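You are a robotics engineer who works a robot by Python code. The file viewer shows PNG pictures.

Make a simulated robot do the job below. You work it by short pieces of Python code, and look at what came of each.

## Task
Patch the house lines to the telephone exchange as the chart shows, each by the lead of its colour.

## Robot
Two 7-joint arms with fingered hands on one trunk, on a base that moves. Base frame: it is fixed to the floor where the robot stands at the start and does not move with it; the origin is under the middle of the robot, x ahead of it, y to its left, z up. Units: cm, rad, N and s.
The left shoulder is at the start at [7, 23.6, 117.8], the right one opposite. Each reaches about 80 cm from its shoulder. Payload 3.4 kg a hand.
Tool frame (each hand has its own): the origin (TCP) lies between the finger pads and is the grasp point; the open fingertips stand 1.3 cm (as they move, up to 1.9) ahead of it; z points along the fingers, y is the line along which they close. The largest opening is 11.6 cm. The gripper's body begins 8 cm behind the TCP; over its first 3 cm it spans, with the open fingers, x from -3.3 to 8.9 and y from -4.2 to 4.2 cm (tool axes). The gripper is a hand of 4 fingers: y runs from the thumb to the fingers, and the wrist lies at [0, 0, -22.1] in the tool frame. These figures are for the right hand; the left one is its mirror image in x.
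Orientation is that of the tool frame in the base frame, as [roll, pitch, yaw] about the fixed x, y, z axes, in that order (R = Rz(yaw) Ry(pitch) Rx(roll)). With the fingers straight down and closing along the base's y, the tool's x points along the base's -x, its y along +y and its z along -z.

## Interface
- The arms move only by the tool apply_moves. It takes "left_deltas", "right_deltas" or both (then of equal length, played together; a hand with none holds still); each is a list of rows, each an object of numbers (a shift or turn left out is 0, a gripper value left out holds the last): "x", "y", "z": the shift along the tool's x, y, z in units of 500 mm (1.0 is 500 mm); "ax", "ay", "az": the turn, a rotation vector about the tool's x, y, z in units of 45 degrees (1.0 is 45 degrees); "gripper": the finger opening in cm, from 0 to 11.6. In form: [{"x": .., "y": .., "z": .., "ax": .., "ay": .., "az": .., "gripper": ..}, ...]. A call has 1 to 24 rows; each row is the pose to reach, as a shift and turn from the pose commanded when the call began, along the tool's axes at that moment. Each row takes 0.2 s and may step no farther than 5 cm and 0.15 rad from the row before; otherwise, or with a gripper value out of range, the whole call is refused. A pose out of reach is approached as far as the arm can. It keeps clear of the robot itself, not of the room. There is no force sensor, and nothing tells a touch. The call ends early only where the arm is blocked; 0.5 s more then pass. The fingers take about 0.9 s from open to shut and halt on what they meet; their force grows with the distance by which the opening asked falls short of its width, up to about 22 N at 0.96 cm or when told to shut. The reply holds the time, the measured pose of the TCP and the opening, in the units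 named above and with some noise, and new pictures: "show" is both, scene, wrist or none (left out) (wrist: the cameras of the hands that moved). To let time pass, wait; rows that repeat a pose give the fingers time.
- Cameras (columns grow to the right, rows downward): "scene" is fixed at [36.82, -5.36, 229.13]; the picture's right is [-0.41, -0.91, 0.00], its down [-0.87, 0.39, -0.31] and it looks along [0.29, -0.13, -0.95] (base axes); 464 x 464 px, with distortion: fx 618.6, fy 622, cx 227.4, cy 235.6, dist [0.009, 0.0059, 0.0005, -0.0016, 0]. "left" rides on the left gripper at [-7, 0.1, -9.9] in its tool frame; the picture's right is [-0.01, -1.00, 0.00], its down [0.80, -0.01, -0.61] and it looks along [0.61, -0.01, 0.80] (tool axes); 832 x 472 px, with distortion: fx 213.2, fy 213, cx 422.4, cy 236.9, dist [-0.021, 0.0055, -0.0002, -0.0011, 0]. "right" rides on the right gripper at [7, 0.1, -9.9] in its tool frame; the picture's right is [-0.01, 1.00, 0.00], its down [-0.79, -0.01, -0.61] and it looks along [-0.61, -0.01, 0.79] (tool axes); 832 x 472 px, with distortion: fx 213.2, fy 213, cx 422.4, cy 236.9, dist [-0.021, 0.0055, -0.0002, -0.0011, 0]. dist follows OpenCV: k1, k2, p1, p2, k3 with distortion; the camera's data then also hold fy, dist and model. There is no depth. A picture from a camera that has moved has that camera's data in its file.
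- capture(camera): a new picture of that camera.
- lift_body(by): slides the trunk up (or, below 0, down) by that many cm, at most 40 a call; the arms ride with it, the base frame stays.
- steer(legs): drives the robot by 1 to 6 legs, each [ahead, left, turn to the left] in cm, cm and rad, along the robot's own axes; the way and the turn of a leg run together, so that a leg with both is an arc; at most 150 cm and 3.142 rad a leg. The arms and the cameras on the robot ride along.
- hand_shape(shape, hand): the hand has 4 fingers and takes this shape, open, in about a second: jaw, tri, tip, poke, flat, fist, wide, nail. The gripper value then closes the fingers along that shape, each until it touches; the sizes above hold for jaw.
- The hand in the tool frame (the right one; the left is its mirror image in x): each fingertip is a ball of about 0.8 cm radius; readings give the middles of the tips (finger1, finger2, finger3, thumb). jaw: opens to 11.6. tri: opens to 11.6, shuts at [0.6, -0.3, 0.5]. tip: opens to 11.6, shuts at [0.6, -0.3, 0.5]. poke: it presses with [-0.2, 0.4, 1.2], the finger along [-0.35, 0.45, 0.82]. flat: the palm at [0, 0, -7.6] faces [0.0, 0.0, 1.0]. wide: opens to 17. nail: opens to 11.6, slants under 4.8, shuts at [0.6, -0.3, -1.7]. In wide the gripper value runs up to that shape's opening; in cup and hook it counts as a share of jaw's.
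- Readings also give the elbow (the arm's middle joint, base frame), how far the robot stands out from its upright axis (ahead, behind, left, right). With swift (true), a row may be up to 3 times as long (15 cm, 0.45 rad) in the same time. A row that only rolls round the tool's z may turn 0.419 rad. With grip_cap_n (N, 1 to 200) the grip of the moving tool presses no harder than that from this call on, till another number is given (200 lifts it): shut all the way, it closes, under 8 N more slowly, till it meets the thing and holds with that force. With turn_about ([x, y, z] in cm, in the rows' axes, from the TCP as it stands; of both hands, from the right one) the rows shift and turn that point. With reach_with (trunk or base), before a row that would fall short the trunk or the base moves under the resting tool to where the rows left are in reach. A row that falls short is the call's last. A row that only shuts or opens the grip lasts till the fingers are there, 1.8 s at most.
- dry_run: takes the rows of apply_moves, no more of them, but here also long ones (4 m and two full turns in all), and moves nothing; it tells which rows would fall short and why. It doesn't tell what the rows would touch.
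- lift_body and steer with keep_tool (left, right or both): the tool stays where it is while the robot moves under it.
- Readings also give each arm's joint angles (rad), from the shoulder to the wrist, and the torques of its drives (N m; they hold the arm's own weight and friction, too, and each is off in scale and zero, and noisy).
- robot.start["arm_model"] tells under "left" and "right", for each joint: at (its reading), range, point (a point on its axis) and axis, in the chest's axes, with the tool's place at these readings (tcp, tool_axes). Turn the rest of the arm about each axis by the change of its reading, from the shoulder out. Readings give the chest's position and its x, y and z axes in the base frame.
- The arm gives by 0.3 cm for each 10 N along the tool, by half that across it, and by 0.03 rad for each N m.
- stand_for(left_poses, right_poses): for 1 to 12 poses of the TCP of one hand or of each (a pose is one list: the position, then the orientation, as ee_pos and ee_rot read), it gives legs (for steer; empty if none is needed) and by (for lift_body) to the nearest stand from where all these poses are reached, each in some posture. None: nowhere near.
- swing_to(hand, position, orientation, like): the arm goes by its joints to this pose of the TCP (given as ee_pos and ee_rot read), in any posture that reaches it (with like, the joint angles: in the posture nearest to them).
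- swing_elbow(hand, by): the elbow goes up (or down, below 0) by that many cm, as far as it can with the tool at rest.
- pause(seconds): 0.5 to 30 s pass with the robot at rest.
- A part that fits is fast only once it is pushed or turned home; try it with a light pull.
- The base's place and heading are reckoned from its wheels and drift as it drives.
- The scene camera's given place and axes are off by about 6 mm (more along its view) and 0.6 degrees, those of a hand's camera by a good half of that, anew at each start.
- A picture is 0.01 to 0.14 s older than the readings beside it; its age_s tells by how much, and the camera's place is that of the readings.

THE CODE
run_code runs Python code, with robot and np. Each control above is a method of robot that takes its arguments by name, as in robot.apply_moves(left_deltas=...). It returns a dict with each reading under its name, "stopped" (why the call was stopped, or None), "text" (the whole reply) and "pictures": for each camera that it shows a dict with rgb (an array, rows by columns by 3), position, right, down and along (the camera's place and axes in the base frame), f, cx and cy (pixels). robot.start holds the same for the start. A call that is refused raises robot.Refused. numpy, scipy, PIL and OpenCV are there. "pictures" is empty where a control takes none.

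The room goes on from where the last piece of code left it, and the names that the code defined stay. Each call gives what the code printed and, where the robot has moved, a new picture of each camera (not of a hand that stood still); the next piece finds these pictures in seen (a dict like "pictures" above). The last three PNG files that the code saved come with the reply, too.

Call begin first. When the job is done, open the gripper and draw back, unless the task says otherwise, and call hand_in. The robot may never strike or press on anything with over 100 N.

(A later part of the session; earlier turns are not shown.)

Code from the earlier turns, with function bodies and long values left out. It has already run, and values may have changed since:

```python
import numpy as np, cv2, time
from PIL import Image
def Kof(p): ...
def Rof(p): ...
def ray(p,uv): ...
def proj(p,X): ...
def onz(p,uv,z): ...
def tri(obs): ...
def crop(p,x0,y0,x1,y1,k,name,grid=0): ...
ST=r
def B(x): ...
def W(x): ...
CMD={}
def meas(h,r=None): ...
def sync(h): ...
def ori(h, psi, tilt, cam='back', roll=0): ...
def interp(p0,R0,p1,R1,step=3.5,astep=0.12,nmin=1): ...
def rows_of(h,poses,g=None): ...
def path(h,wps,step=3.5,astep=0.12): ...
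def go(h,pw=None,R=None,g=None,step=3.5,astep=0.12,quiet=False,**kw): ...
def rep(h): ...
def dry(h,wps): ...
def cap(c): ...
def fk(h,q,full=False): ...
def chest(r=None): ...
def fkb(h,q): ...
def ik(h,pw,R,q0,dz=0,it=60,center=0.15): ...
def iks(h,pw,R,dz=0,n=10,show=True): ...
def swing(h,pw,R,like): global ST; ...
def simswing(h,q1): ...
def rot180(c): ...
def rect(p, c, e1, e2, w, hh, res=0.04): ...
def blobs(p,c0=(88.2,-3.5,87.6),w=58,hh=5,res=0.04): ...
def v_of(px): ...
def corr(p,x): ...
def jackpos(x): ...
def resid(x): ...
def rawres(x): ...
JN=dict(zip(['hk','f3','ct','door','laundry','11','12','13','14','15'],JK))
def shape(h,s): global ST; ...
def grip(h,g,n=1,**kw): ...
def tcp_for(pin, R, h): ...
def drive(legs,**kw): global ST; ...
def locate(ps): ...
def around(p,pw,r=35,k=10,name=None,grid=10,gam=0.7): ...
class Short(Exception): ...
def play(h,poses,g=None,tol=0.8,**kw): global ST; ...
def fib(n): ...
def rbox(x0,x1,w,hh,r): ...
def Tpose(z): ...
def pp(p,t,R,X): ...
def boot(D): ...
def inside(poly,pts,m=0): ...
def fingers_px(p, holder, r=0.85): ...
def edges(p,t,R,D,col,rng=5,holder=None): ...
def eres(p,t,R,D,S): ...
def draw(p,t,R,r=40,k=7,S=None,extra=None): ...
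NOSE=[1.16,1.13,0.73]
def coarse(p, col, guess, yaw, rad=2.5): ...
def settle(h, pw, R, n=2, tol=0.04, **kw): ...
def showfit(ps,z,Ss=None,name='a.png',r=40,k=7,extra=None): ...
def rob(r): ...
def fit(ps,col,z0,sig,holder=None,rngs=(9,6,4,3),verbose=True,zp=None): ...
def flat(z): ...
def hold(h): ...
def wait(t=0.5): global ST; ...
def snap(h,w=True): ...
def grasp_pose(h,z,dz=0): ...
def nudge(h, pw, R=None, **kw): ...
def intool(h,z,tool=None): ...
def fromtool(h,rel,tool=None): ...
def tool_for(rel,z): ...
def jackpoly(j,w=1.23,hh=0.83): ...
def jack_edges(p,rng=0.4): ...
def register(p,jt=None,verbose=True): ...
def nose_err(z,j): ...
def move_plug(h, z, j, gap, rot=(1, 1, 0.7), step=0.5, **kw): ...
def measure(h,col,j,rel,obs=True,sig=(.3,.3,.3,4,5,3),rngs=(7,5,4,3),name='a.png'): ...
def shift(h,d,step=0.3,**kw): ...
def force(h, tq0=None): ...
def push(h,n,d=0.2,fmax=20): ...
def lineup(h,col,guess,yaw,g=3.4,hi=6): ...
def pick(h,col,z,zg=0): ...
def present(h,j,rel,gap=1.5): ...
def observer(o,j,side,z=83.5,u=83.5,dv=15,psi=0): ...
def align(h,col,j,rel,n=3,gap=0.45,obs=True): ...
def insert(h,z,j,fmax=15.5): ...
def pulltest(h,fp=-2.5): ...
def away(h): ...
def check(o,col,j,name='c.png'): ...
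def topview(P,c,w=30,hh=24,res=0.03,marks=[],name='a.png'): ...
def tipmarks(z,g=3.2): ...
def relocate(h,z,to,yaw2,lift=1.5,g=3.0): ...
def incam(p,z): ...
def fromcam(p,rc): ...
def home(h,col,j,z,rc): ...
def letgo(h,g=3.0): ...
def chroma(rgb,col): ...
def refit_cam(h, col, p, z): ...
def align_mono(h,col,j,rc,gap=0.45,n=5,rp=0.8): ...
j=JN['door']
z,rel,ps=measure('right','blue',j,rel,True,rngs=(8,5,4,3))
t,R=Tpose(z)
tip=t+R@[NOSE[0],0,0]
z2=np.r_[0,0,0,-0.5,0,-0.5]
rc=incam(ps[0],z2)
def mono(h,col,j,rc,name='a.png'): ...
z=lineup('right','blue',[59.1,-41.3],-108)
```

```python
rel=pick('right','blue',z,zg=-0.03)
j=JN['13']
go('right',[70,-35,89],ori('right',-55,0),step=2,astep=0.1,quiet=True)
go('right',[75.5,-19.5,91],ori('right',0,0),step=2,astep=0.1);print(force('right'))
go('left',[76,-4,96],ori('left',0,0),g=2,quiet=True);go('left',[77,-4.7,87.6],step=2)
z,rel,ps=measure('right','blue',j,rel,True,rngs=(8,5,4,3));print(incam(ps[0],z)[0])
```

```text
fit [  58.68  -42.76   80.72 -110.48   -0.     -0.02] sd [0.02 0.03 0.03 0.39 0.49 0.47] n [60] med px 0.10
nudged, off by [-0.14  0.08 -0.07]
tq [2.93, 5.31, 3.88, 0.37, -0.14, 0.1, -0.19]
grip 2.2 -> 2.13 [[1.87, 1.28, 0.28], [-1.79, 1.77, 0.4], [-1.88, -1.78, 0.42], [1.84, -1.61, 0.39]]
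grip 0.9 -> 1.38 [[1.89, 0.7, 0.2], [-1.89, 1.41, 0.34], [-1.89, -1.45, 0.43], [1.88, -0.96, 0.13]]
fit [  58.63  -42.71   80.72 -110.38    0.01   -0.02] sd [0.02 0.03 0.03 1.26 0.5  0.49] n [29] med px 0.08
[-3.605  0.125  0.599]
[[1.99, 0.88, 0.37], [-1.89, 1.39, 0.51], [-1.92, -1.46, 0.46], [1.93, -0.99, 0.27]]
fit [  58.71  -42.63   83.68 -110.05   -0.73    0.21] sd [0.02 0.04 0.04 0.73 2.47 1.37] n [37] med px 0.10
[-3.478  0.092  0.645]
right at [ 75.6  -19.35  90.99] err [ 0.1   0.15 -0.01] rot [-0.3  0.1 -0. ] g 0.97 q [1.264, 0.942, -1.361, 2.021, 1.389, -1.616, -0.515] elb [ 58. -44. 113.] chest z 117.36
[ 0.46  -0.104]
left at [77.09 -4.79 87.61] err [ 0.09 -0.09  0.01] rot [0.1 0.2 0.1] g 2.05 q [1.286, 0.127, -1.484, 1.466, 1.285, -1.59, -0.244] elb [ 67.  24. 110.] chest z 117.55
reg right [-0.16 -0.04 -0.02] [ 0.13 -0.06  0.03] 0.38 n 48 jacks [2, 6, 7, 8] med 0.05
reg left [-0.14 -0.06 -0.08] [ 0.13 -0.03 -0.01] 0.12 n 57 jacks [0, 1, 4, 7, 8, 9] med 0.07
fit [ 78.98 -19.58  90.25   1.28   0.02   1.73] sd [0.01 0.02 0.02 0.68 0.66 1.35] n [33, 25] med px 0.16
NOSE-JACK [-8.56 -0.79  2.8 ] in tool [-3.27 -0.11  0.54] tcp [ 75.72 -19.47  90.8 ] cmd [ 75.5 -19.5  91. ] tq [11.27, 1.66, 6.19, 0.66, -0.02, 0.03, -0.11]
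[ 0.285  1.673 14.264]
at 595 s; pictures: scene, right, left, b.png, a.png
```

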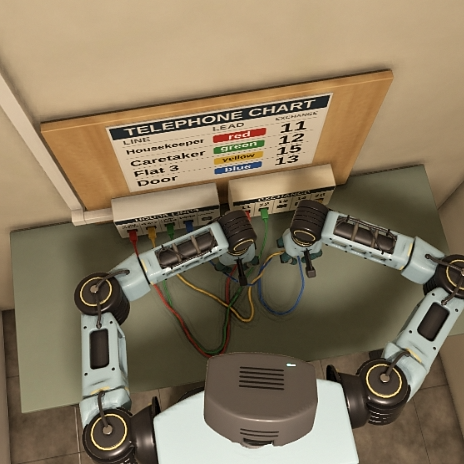

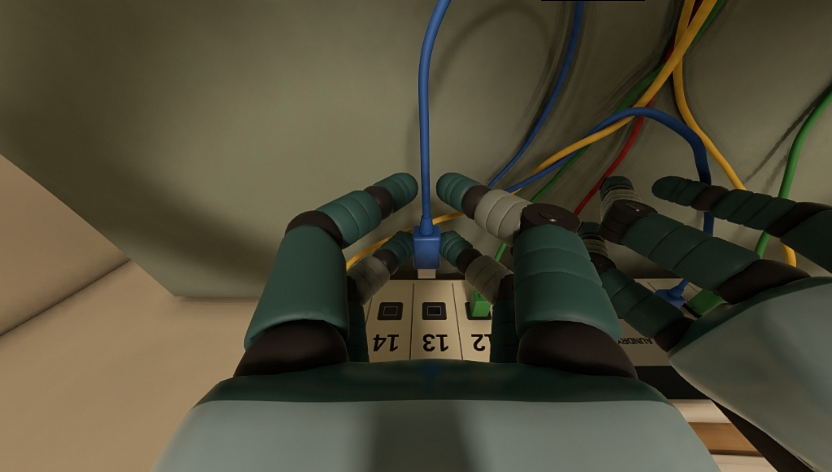

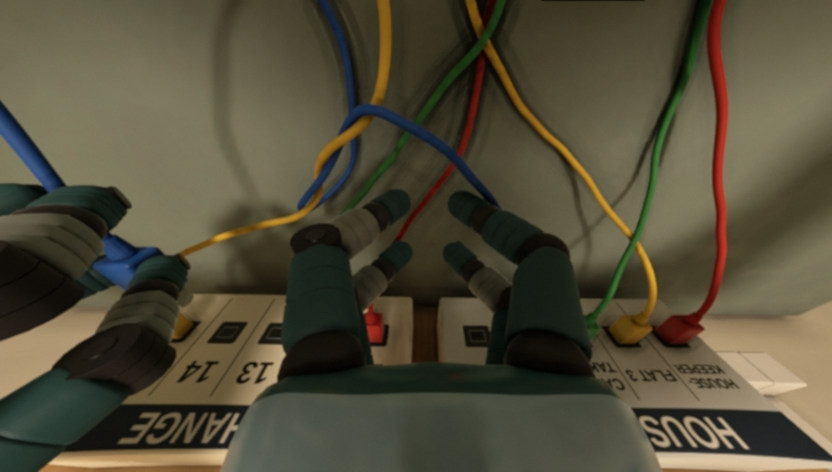

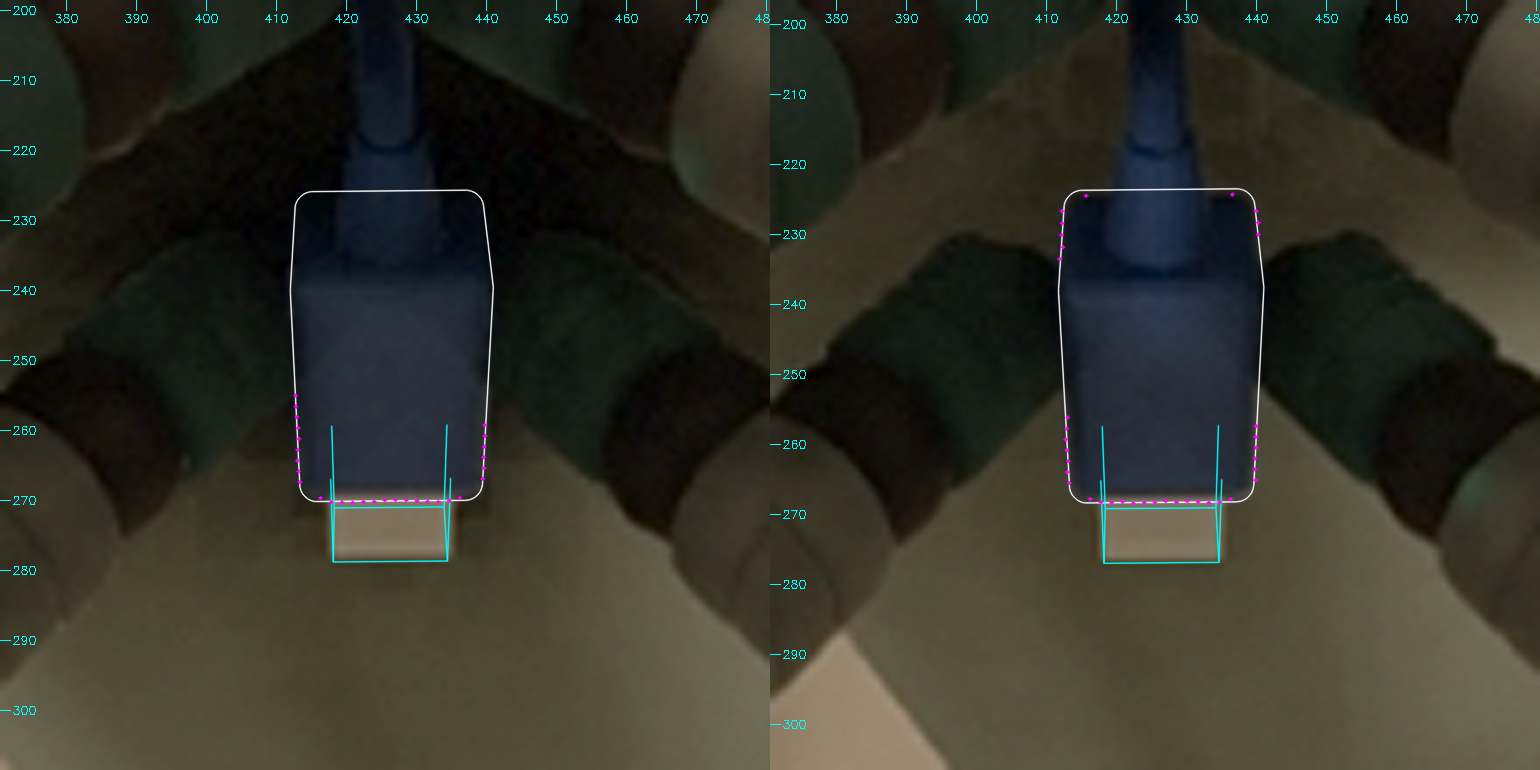

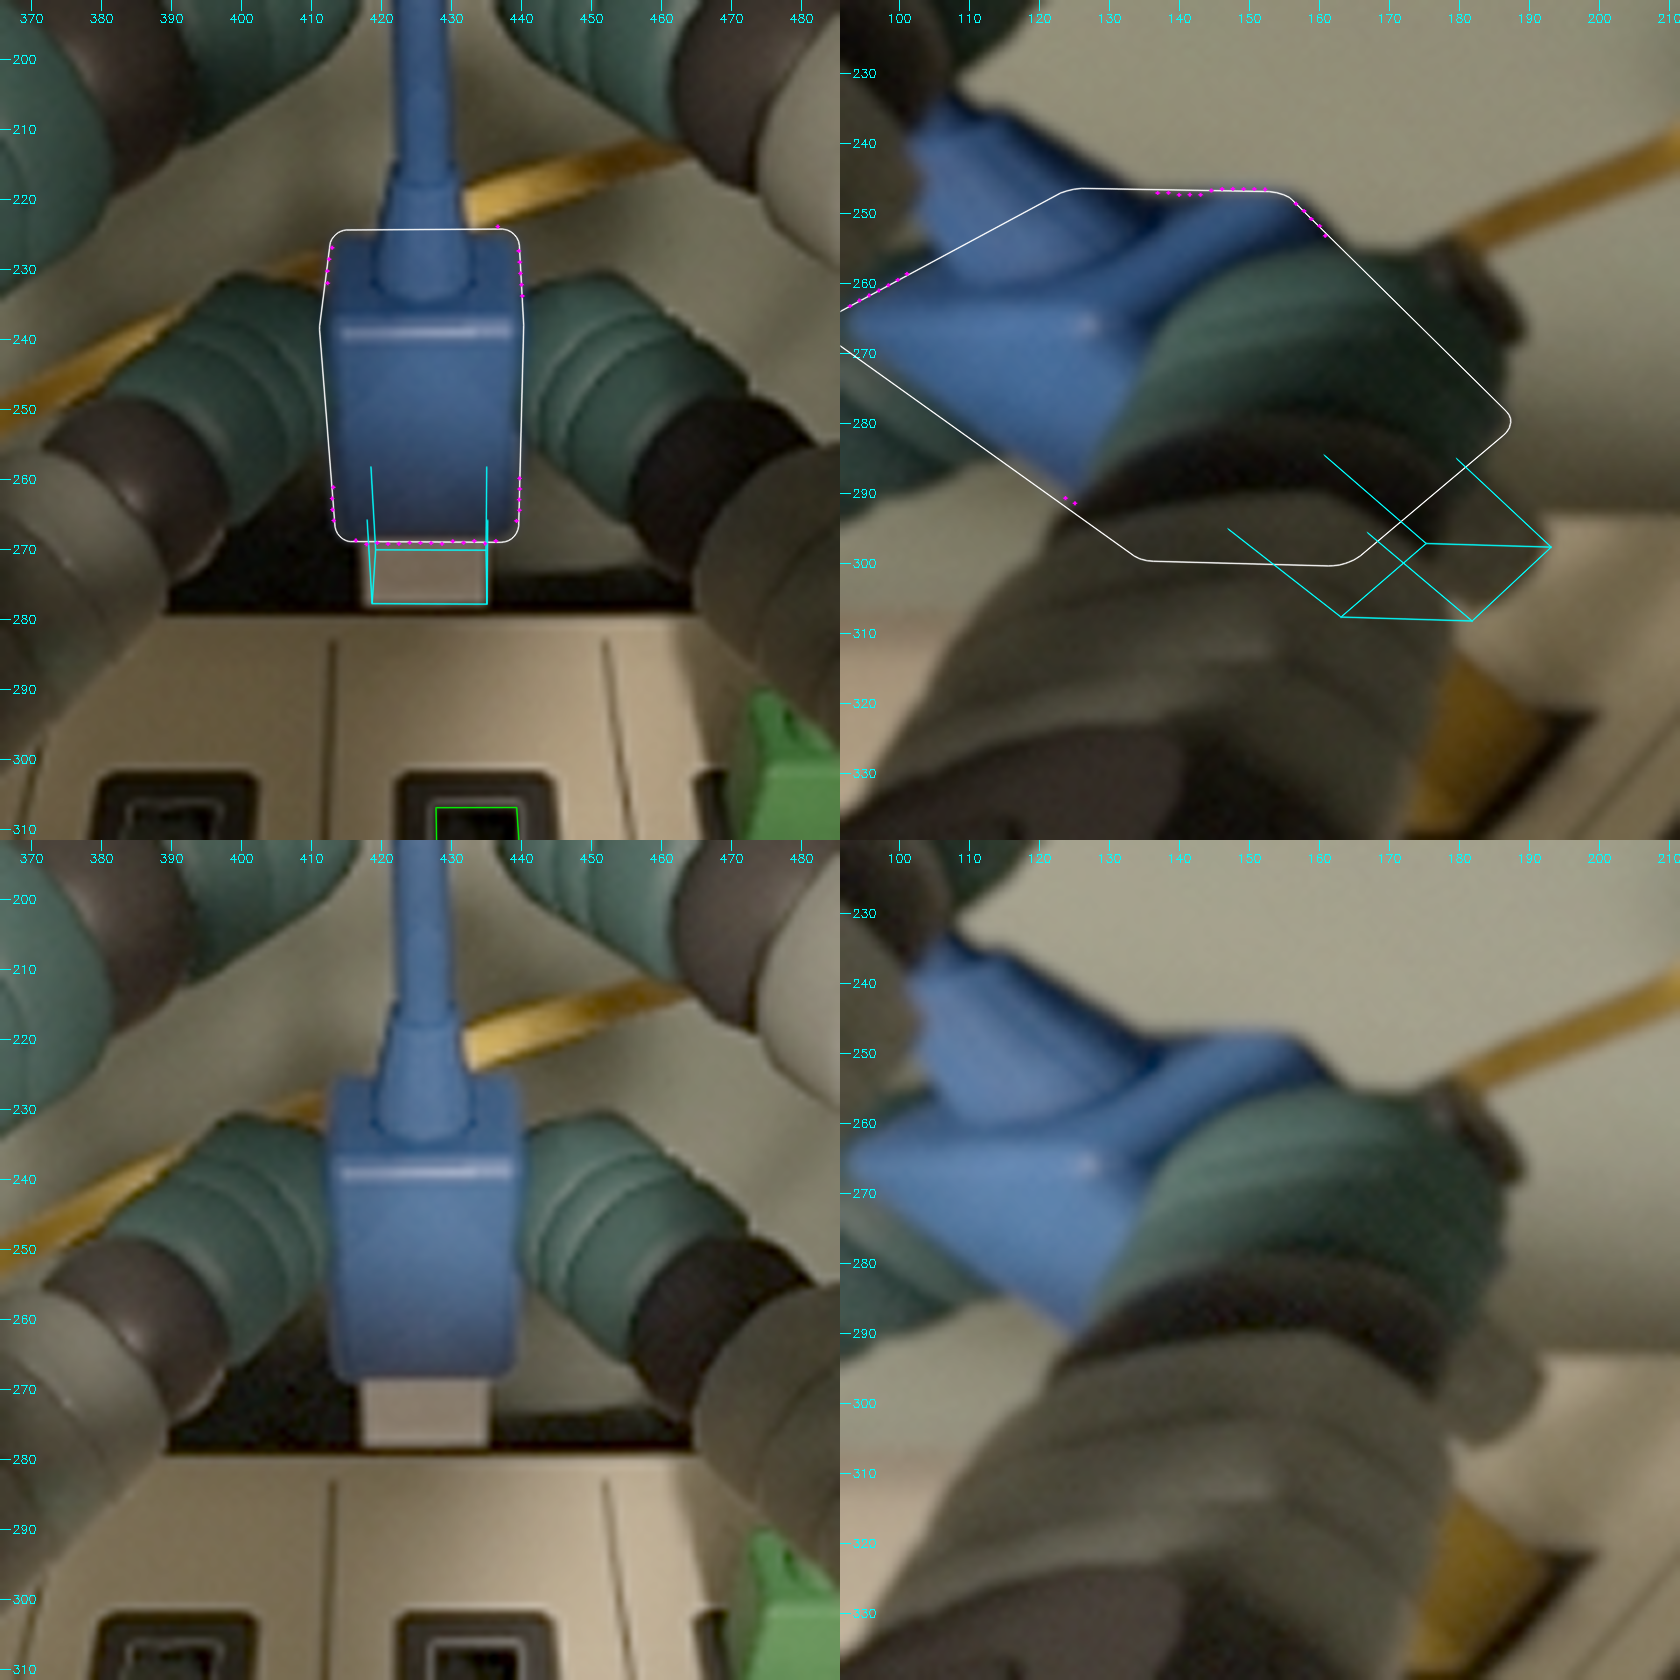

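```python
rc=refit_cam('right','blue',ps[0],z);print(rc[0])
go('left',[76,-3,96],step=3,quiet=True);go('left',[74,20,98],quiet=True)
z=align_mono('right','blue',j,rc,rp=0,gap=0.55,n=4);print(force('right'),ST['right_fingertips'])
```

```text
refit [ 78.99 -19.6   90.26   0.75   0.02   0.78] [-3.275 -0.126  0.534]
[ 0.27   1.685 14.264]
reg right [-0.26 -0.05  0.07] [ 0.11 -0.08  0.  ] 0.33 n 81 jacks [0, 1, 2, 3, 4, 6, 7, 8] med 0.03
NOSE-JACK [-8.52 -0.71  2.8 ] ang [ 0.8 -0.   0.6] refit [0. 0. 0.] tcp [ 75.59 -19.41  90.87] cmd [ 75.5 -19.5  91. ]
reg right [-0.14 -0.02 -0.04] [0.11 0.02 0.05] 0.52 n 54 jacks [2, 3, 4, 6, 7, 8] med 0.07
NOSE-JACK [-1.41  0.03 -0.02] ang [0.1 0.2 0.6] refit [-0.    0.01 -0.  ] tcp [ 82.79 -18.71  88.1 ] cmd [ 82.72 -18.73  88.2 ]
reg right [-0.15 -0.1  -0.06] [0.11 0.05 0.01] 0.45 n 43 jacks [2, 3, 4, 7] med 0.05
NOSE-JACK [-0.63 -0.04 -0.05] ang [0.3 0.1 0.2] refit [-0.    0.01 -0.  ] tcp [ 83.45 -18.76  88.27] cmd [ 83.58 -18.74  88.21]
[0.22  0.052] [[1.93, 1.2, 0.42], [-1.83, 1.3, 0.4], [-1.93, -1.25, 0.43], [1.86, -1.13, 0.4]]
at 603 s; pictures: scene, right, left, b.png, a.png
```

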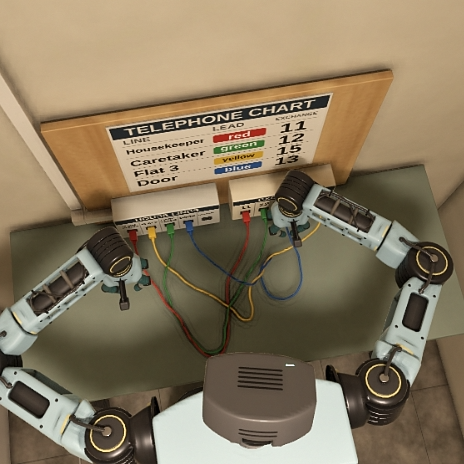

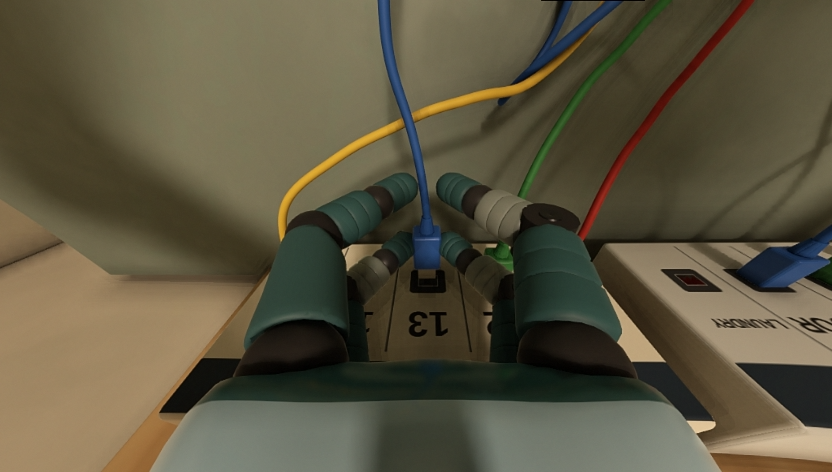

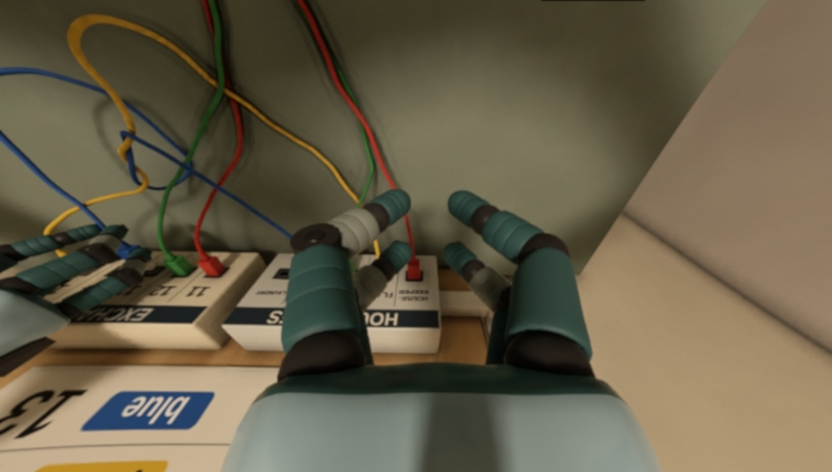

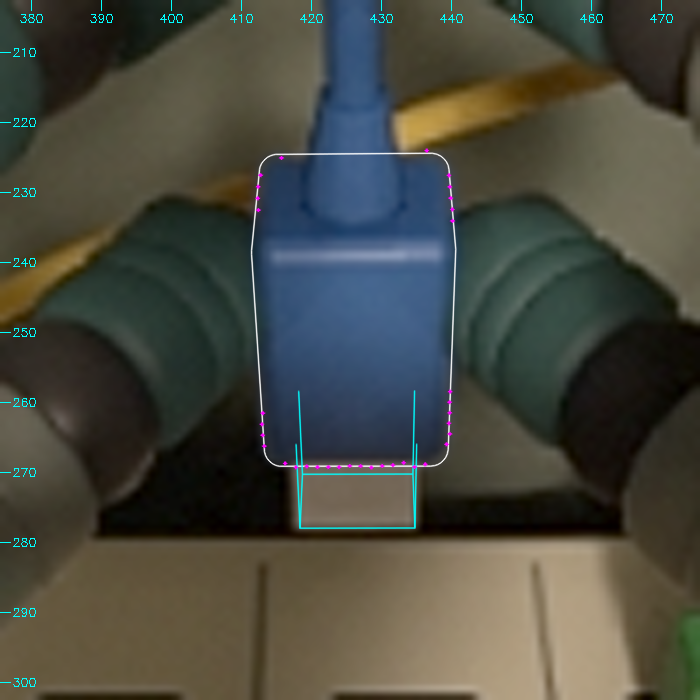

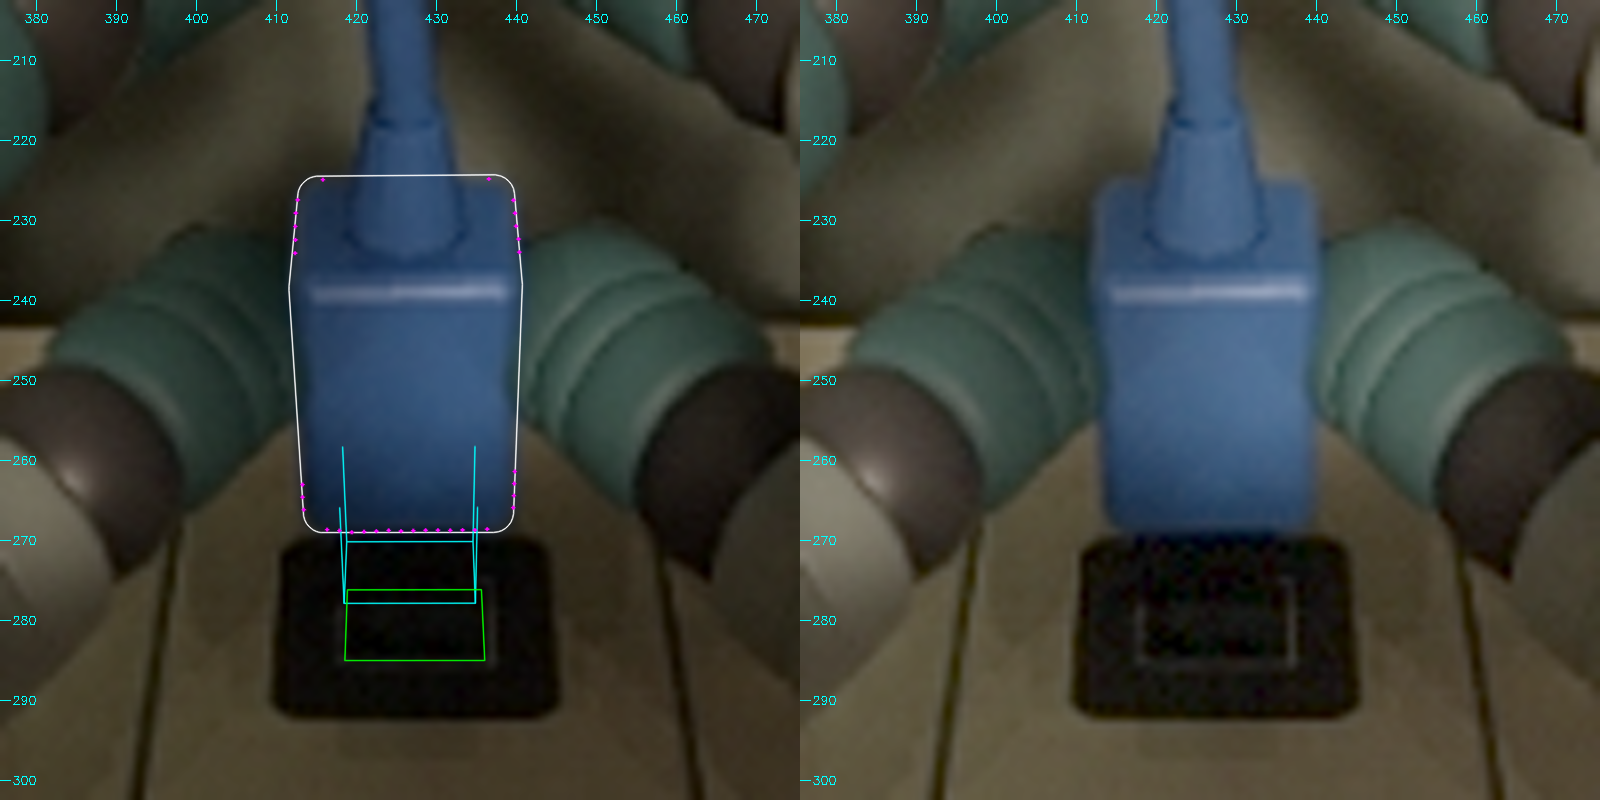

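```python
ok,z=home('right','blue',j,z,rc)
```

```text
F0 [-0.3 -0.2]
depth -0.31 at [ 83.77 -18.69  88.24] lag 0.01 F [0.2 0.1]
depth -0.23 at [ 83.85 -18.75  88.1 ] lag 0.13 F [0.9 0.2]
depth -0.10 at [ 83.98 -18.58  88.25] lag 0.20 F [0.6 0.1]
depth 0.30 at [ 84.38 -18.65  88.28] lag -0.00 F [2.3 0.3]
depth 0.41 at [ 84.49 -18.53  88.33] lag 0.09 F [3.5 0.1]
depth 0.63 at [ 84.71 -18.61  88.25] lag 0.07 F [3.4 0. ]
depth 0.67 at [ 84.75 -18.63  88.09] lag 0.23 F [5.3 0.2]
depth 0.83 at [ 84.91 -18.52  88.34] lag 0.27 F [ 7.7 -0.2]
depth 1.01 at [ 85.09 -18.61  88.14] lag 0.29 F [10.7 -0.1]
depth 1.33 at [ 85.41 -18.71  88.2 ] lag 0.17 F [8.5 0.6]
depth 1.39 at [ 85.47 -18.6   88.31] lag 0.31 F [9.4 0.2]
depth 1.43 at [ 85.51 -18.62  88.31] lag 0.47 F [13.7 -0.2]
depth 1.37 at [ 85.44 -18.69  88.2 ] lag 0.73 F [17.8  0.6]
home True
pull at [ 85.44 -18.7   88.18] F [15.4  0.4]
pull at [ 85.41 -18.69  88.18] F [12.   0.1]
pull at [ 85.5  -18.78  88.25] F [6.8 0.4]
pull at [ 85.47 -18.79  88.25] F [ 2.6 -0.9]
pull at [ 85.33 -18.61  88.23] F [-2.6 -0.3]
few jack edges 5
NOSE-JACK [1.46 0.06 0.08] ang [0.6 0.3 0.1] refit [-0.    0.02 -0.  ] tcp [ 85.32 -18.61  88.24] cmd [ 85.18 -18.7   88.26]
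at 614 s; pictures: scene, right, a.png
```

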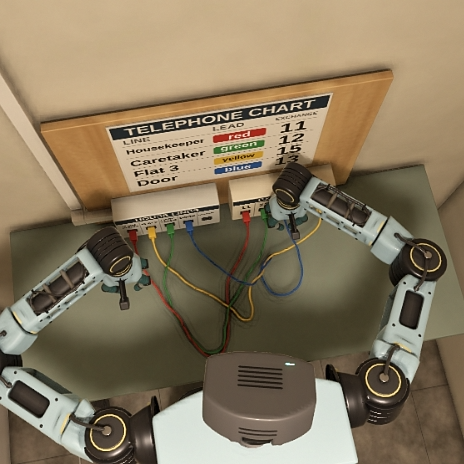

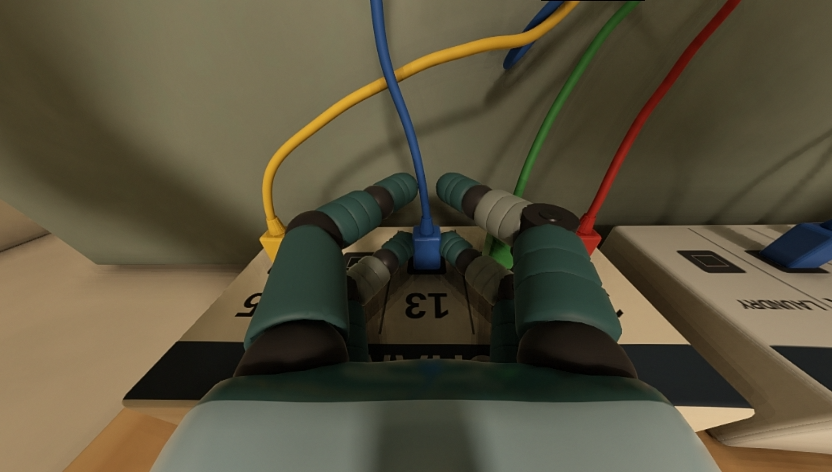

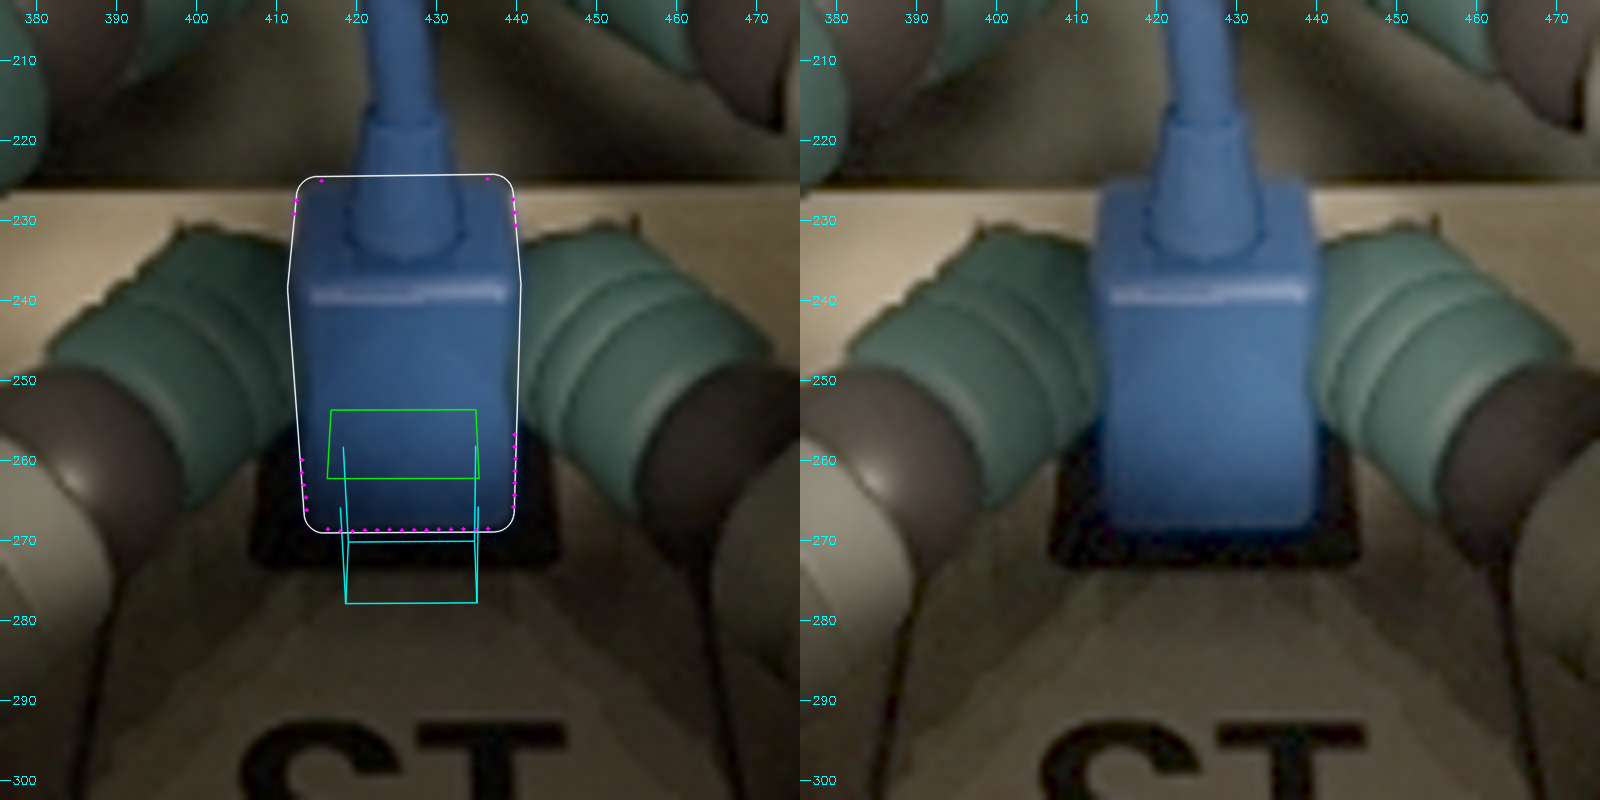

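```python
letgo('right',2.8);away('right')
go('left',[68,34,102],g=11.6,quiet=True)
go('right',[80,-18.8,95],g=11.6,quiet=True)
views=[]
for v in(-26,-14,2,12):
    go('right',[80.5,v,93],ori('right',0,0),quiet=True);views.append(register(snap('right')))
want={'hk':'red','f3':'yellow','ct':'green','door':'blue','11':'red','12':'green','13':'blue','15':'yellow'}
ims=[]
for n,col in want.items():
    j=JN[n];p=min(views,key=lambda p:abs(W(p['position'])[1]-j[1]))
    zz,S=fit([p],col,np.r_[j,0,0,0],[.5,.04,.02,1,1,1],rngs=(5,4,3),verbose=False);print(n,col,'body face minus jack face',(zz[:3]-j).round(2),zz[3:].round(1),len(S[0]))
    ims.append(around(p,j+[-0.5,0,1.2],40,5,gam=0.6,grid=0)[0][::-1,::-1])
Image.fromarray(np.vstack([np.hstack(ims[:4]),np.hstack(ims[4:])])).save('a.png')
```

```text
F [0.057 0.865]
grip 2.8 -> 2.69 [[1.87, 2.18, 0.52], [-1.89, 1.38, 0.24], [-1.86, -1.38, 0.22], [1.91, -2.23, 0.45]]
2 [[1.87, 2.18, 0.52], [-1.9, 2.08, 0.41], [-1.87, -2.16, 0.44], [1.91, -2.23, 0.45]]
reg right [-0.17 -0.06  0.05] [0.07 0.   0.03] 0.36 n 71 jacks [1, 2, 3, 4, 7, 8, 9] med 0.09
reg right [-0.11 -0.11 -0.03] [ 0.07 -0.11 -0.  ] 0.41 n 46 jacks [0, 1, 2, 6, 7, 8] med 0.08
reg right [-0.2   0.03 -0.04] [ 0.2  -0.15  0.06] 0.36 n 67 jacks [2, 3, 4, 7, 8, 9] med 0.12
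reg right [-0.13 -0.06 -0.11] [ 0.18 -0.1   0.03] 0.52 n 31 jacks [0, 1, 2, 3, 5, 7, 8] med 0.08
hk red body face minus jack face [-0.03 -0.   -0.01] [1.3 0.2 0.3] 45
f3 yellow body face minus jack face [-0.04  0.01 -0.  ] [ 0.9 -0.1  0.2] 44
ct green body face minus jack face [ 0.05 -0.04 -0.  ] [-0.7 -0.  -0.7] 43
door blue body face minus jack face [ 0.02 -0.    0.  ] [ 0.2  0.1 -0.3] 44
11 red body face minus jack face [-0.02  0.02 -0.  ] [0.  0.  0.7] 43
12 green body face minus jack face [ 0.01  0.02 -0.  ] [-0.9  0.  -0.2] 42
13 blue body face minus jack face [ 0.49 -0.03  0.  ] [ 0.5  0.4 -0.6] 40
15 yellow body face minus jack face [-0.1   0.05 -0.01] [-2.3  0.2 -0.2] 43
at 633 s; pictures: scene, right, left, a.png
```

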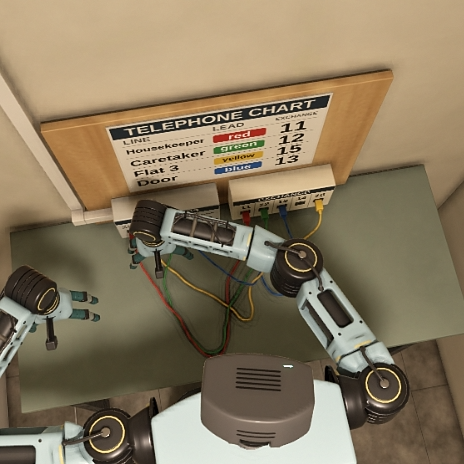

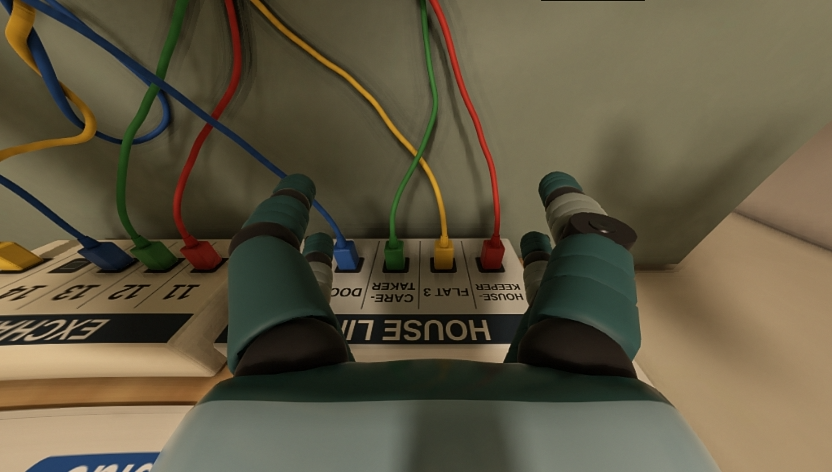

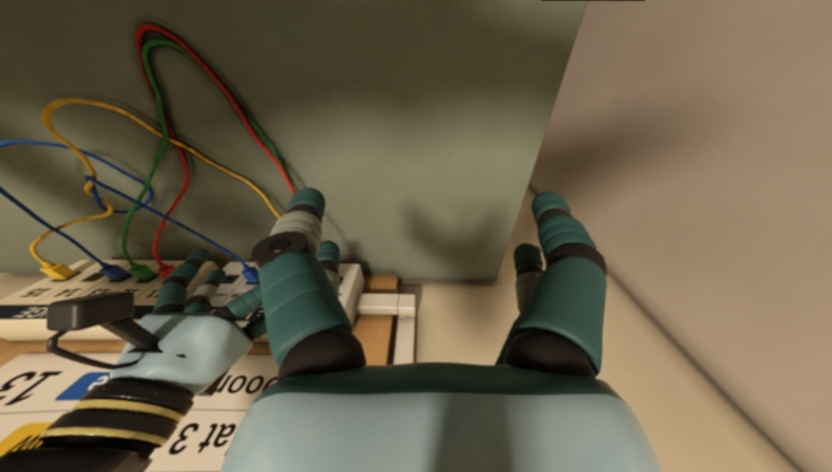

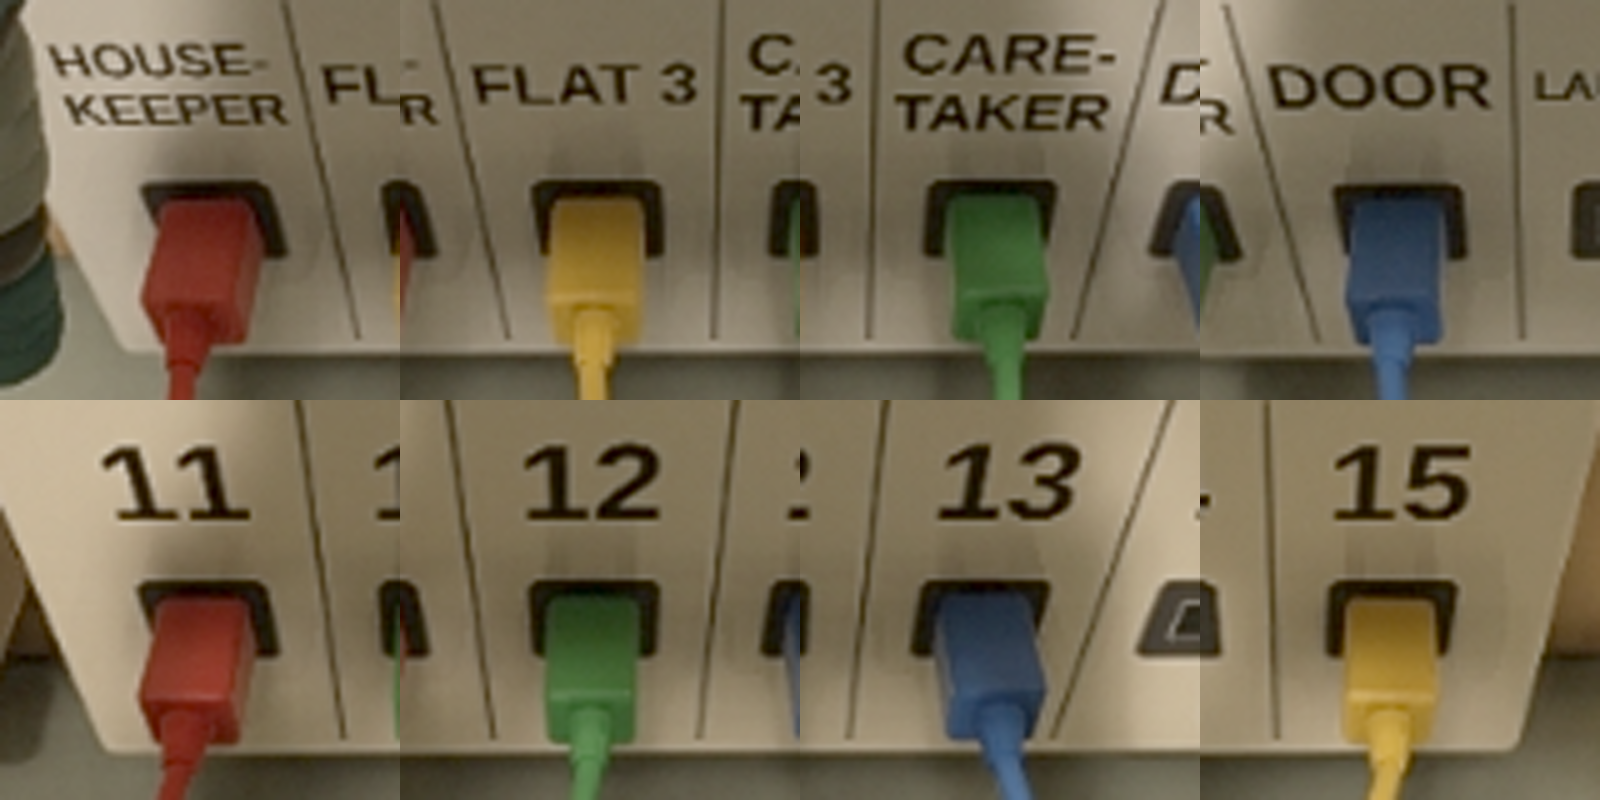

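```python
go('right',[77,8,98],quiet=True);go('right',[78,-40,97],g=2,quiet=True);go('right',[84.5,-41.5,84.5],step=2)
p=register(snap('right'));ims=[]
for n in('15','13','12','11'):
    j=JN[n];zz,S=fit([p],want[n],np.r_[j,0,0,0],[.3,.03,.03,1,1,1],rngs=(4,3),verbose=False);print(n,(zz[:3]-j).round(2),zz[3:].round(1),len(S[0]))
go('right',[83,-36,95],ori('right',0,0),step=2,quiet=True);go('right',[84,-33,91.5],quiet=True)
p2=register(snap('right'))
j=JN['13'];zz,S=fit([p2],'blue',np.r_[j,0,0,0],[.3,.03,.03,1,1,1],rngs=(4,3),verbose=False);print('13',(zz[:3]-j).round(2),zz[3:].round(1),len(S[0]))
f=lambda q:{'rgb':((q['rgb']/255.)**0.6*255).astype(np.uint8)}
Image.fromarray(rot180(crop(f(p),620,260,832,400,6,None))).save('a.png');Image.fromarray(rot180(crop(f(p2),600,170,832,310,6,None))).save('b.png')
```

```text
right at [ 84.49 -41.38  84.4 ] err [-0.01  0.12 -0.1 ] rot [0.  0.3 0. ] g 2.03 q [1.094, 1.068, -1.243, 1.354, 1.374, -1.431, -1.309] elb [ 55. -47. 112.] chest z 117.75
reg right [-0.06  0.04 -0.12] [-0.    0.12 -0.01] 0.48 n 32 jacks [7, 8, 9] med 0.10
15 [-0.02  0.07 -0.01] [-1.7 -1.1 -1.2] 110
13 [-0.08  0.01  0.03] [-0.2 -0.6 -0.2] 26
12 [0. 0. 0.] [0. 0. 0.] 0
11 [0. 0. 0.] [0. 0. 0.] 0
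reg right [-0.06 -0.    0.  ] [ 0.01 -0.07  0.1 ] 0.31 n 29 jacks [4, 5, 6, 7, 9] med 0.06
13 [-0.    0.05  0.02] [-0.8 -1.2 -0.2] 52
at 644 s; pictures: scene, right, a.png, b.png
```

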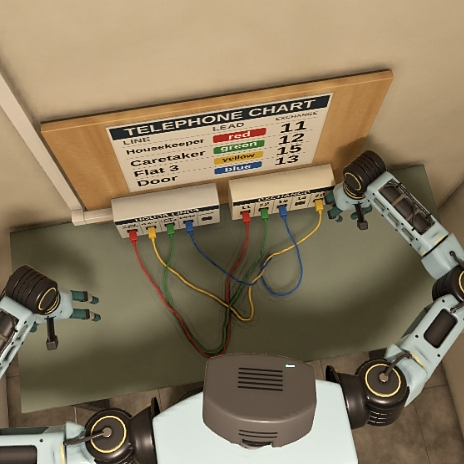

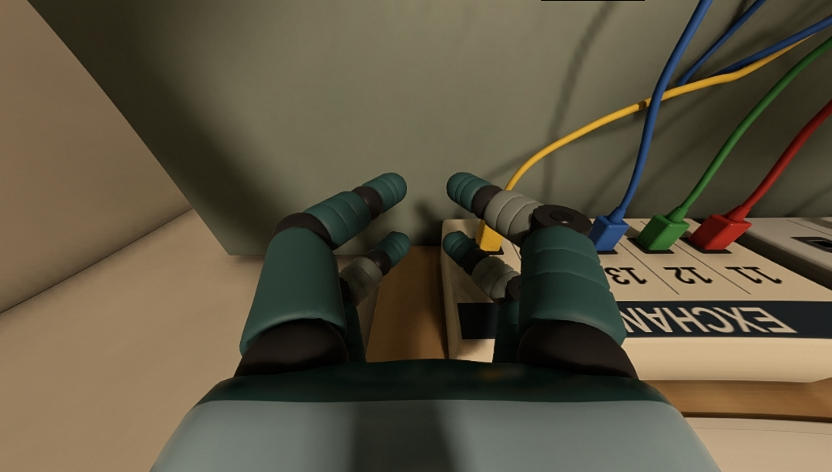

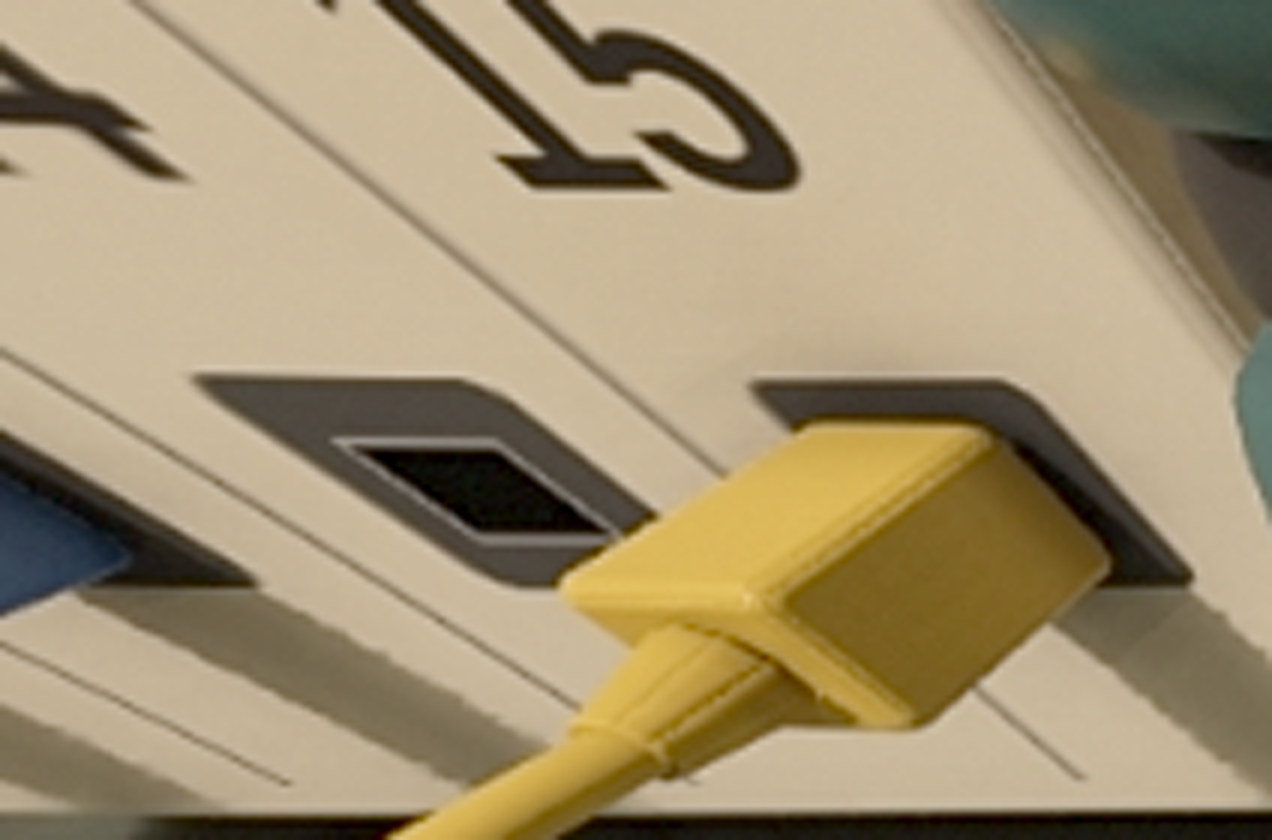

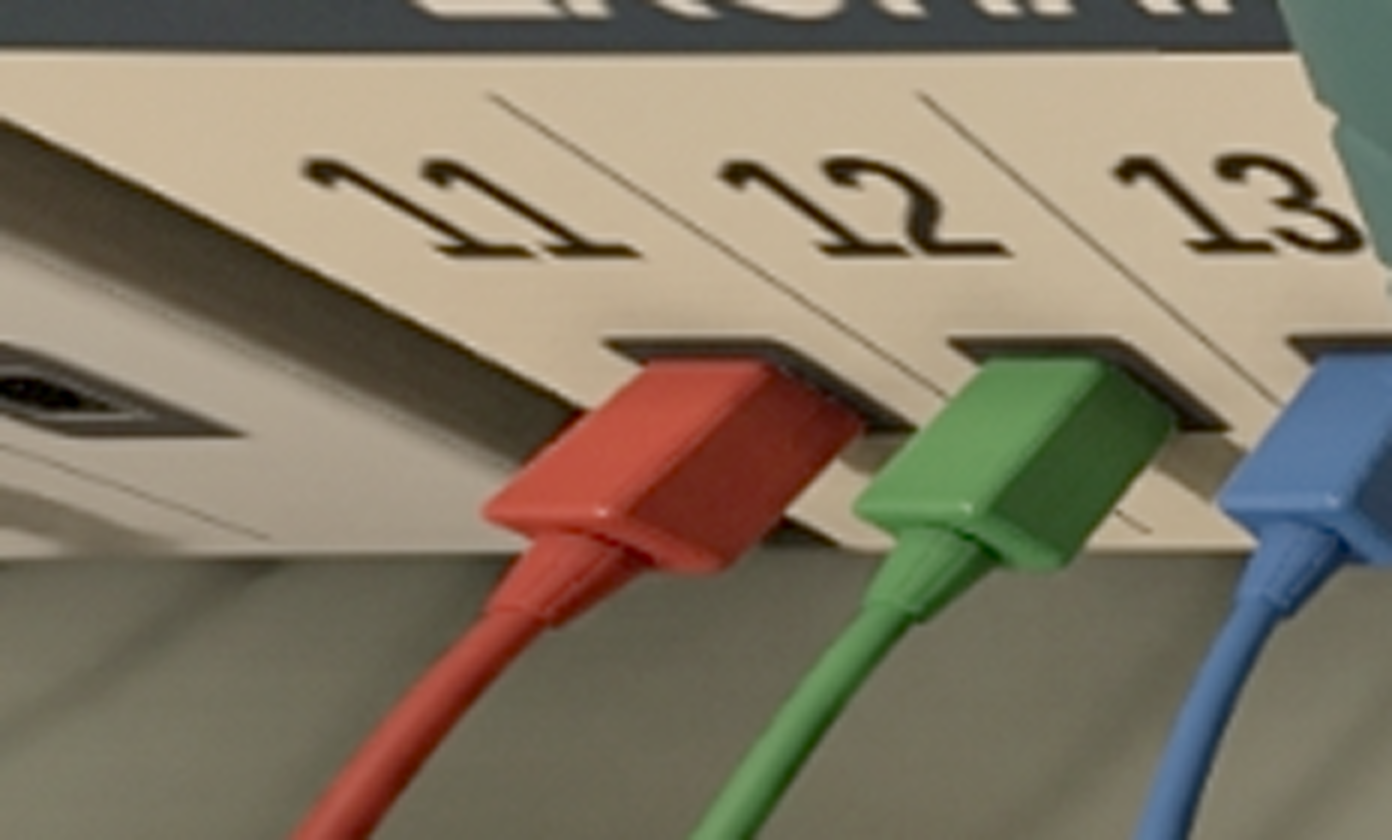

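```python
go('right',[79,-38,99],quiet=True);go('right',[70,-36,106],ori('right',0,15),g=11.6)
go('left',[70,34,106],ori('left',0,15),g=11.6)
wait(5)
Image.fromarray(cv2.resize(cap('scene')['rgb'][80:380,90:370],None,fx=4,fy=4,interpolation=cv2.INTER_CUBIC)).save('a.png')
```

```text
right at [ 70.13 -36.05 105.9 ] err [ 0.13 -0.05 -0.1 ] rot [-0.1 -0.1 -0.3] g 11.53 q [1.386, 1.714, -1.018, 2.318, 1.686, -1.607, -0.942] elb [ 39. -51. 119.] chest z 117.4
left at [ 69.95  33.73 105.9 ] err [-0.05 -0.27 -0.1 ] rot [0.4 0.2 0.2] g 11.51 q [1.401, 1.665, -1.021, 2.344, 1.682, -1.635, -0.876] elb [ 40.  51. 119.] chest z 117.21
at 652 s; pictures: scene, right, left, a.png
```

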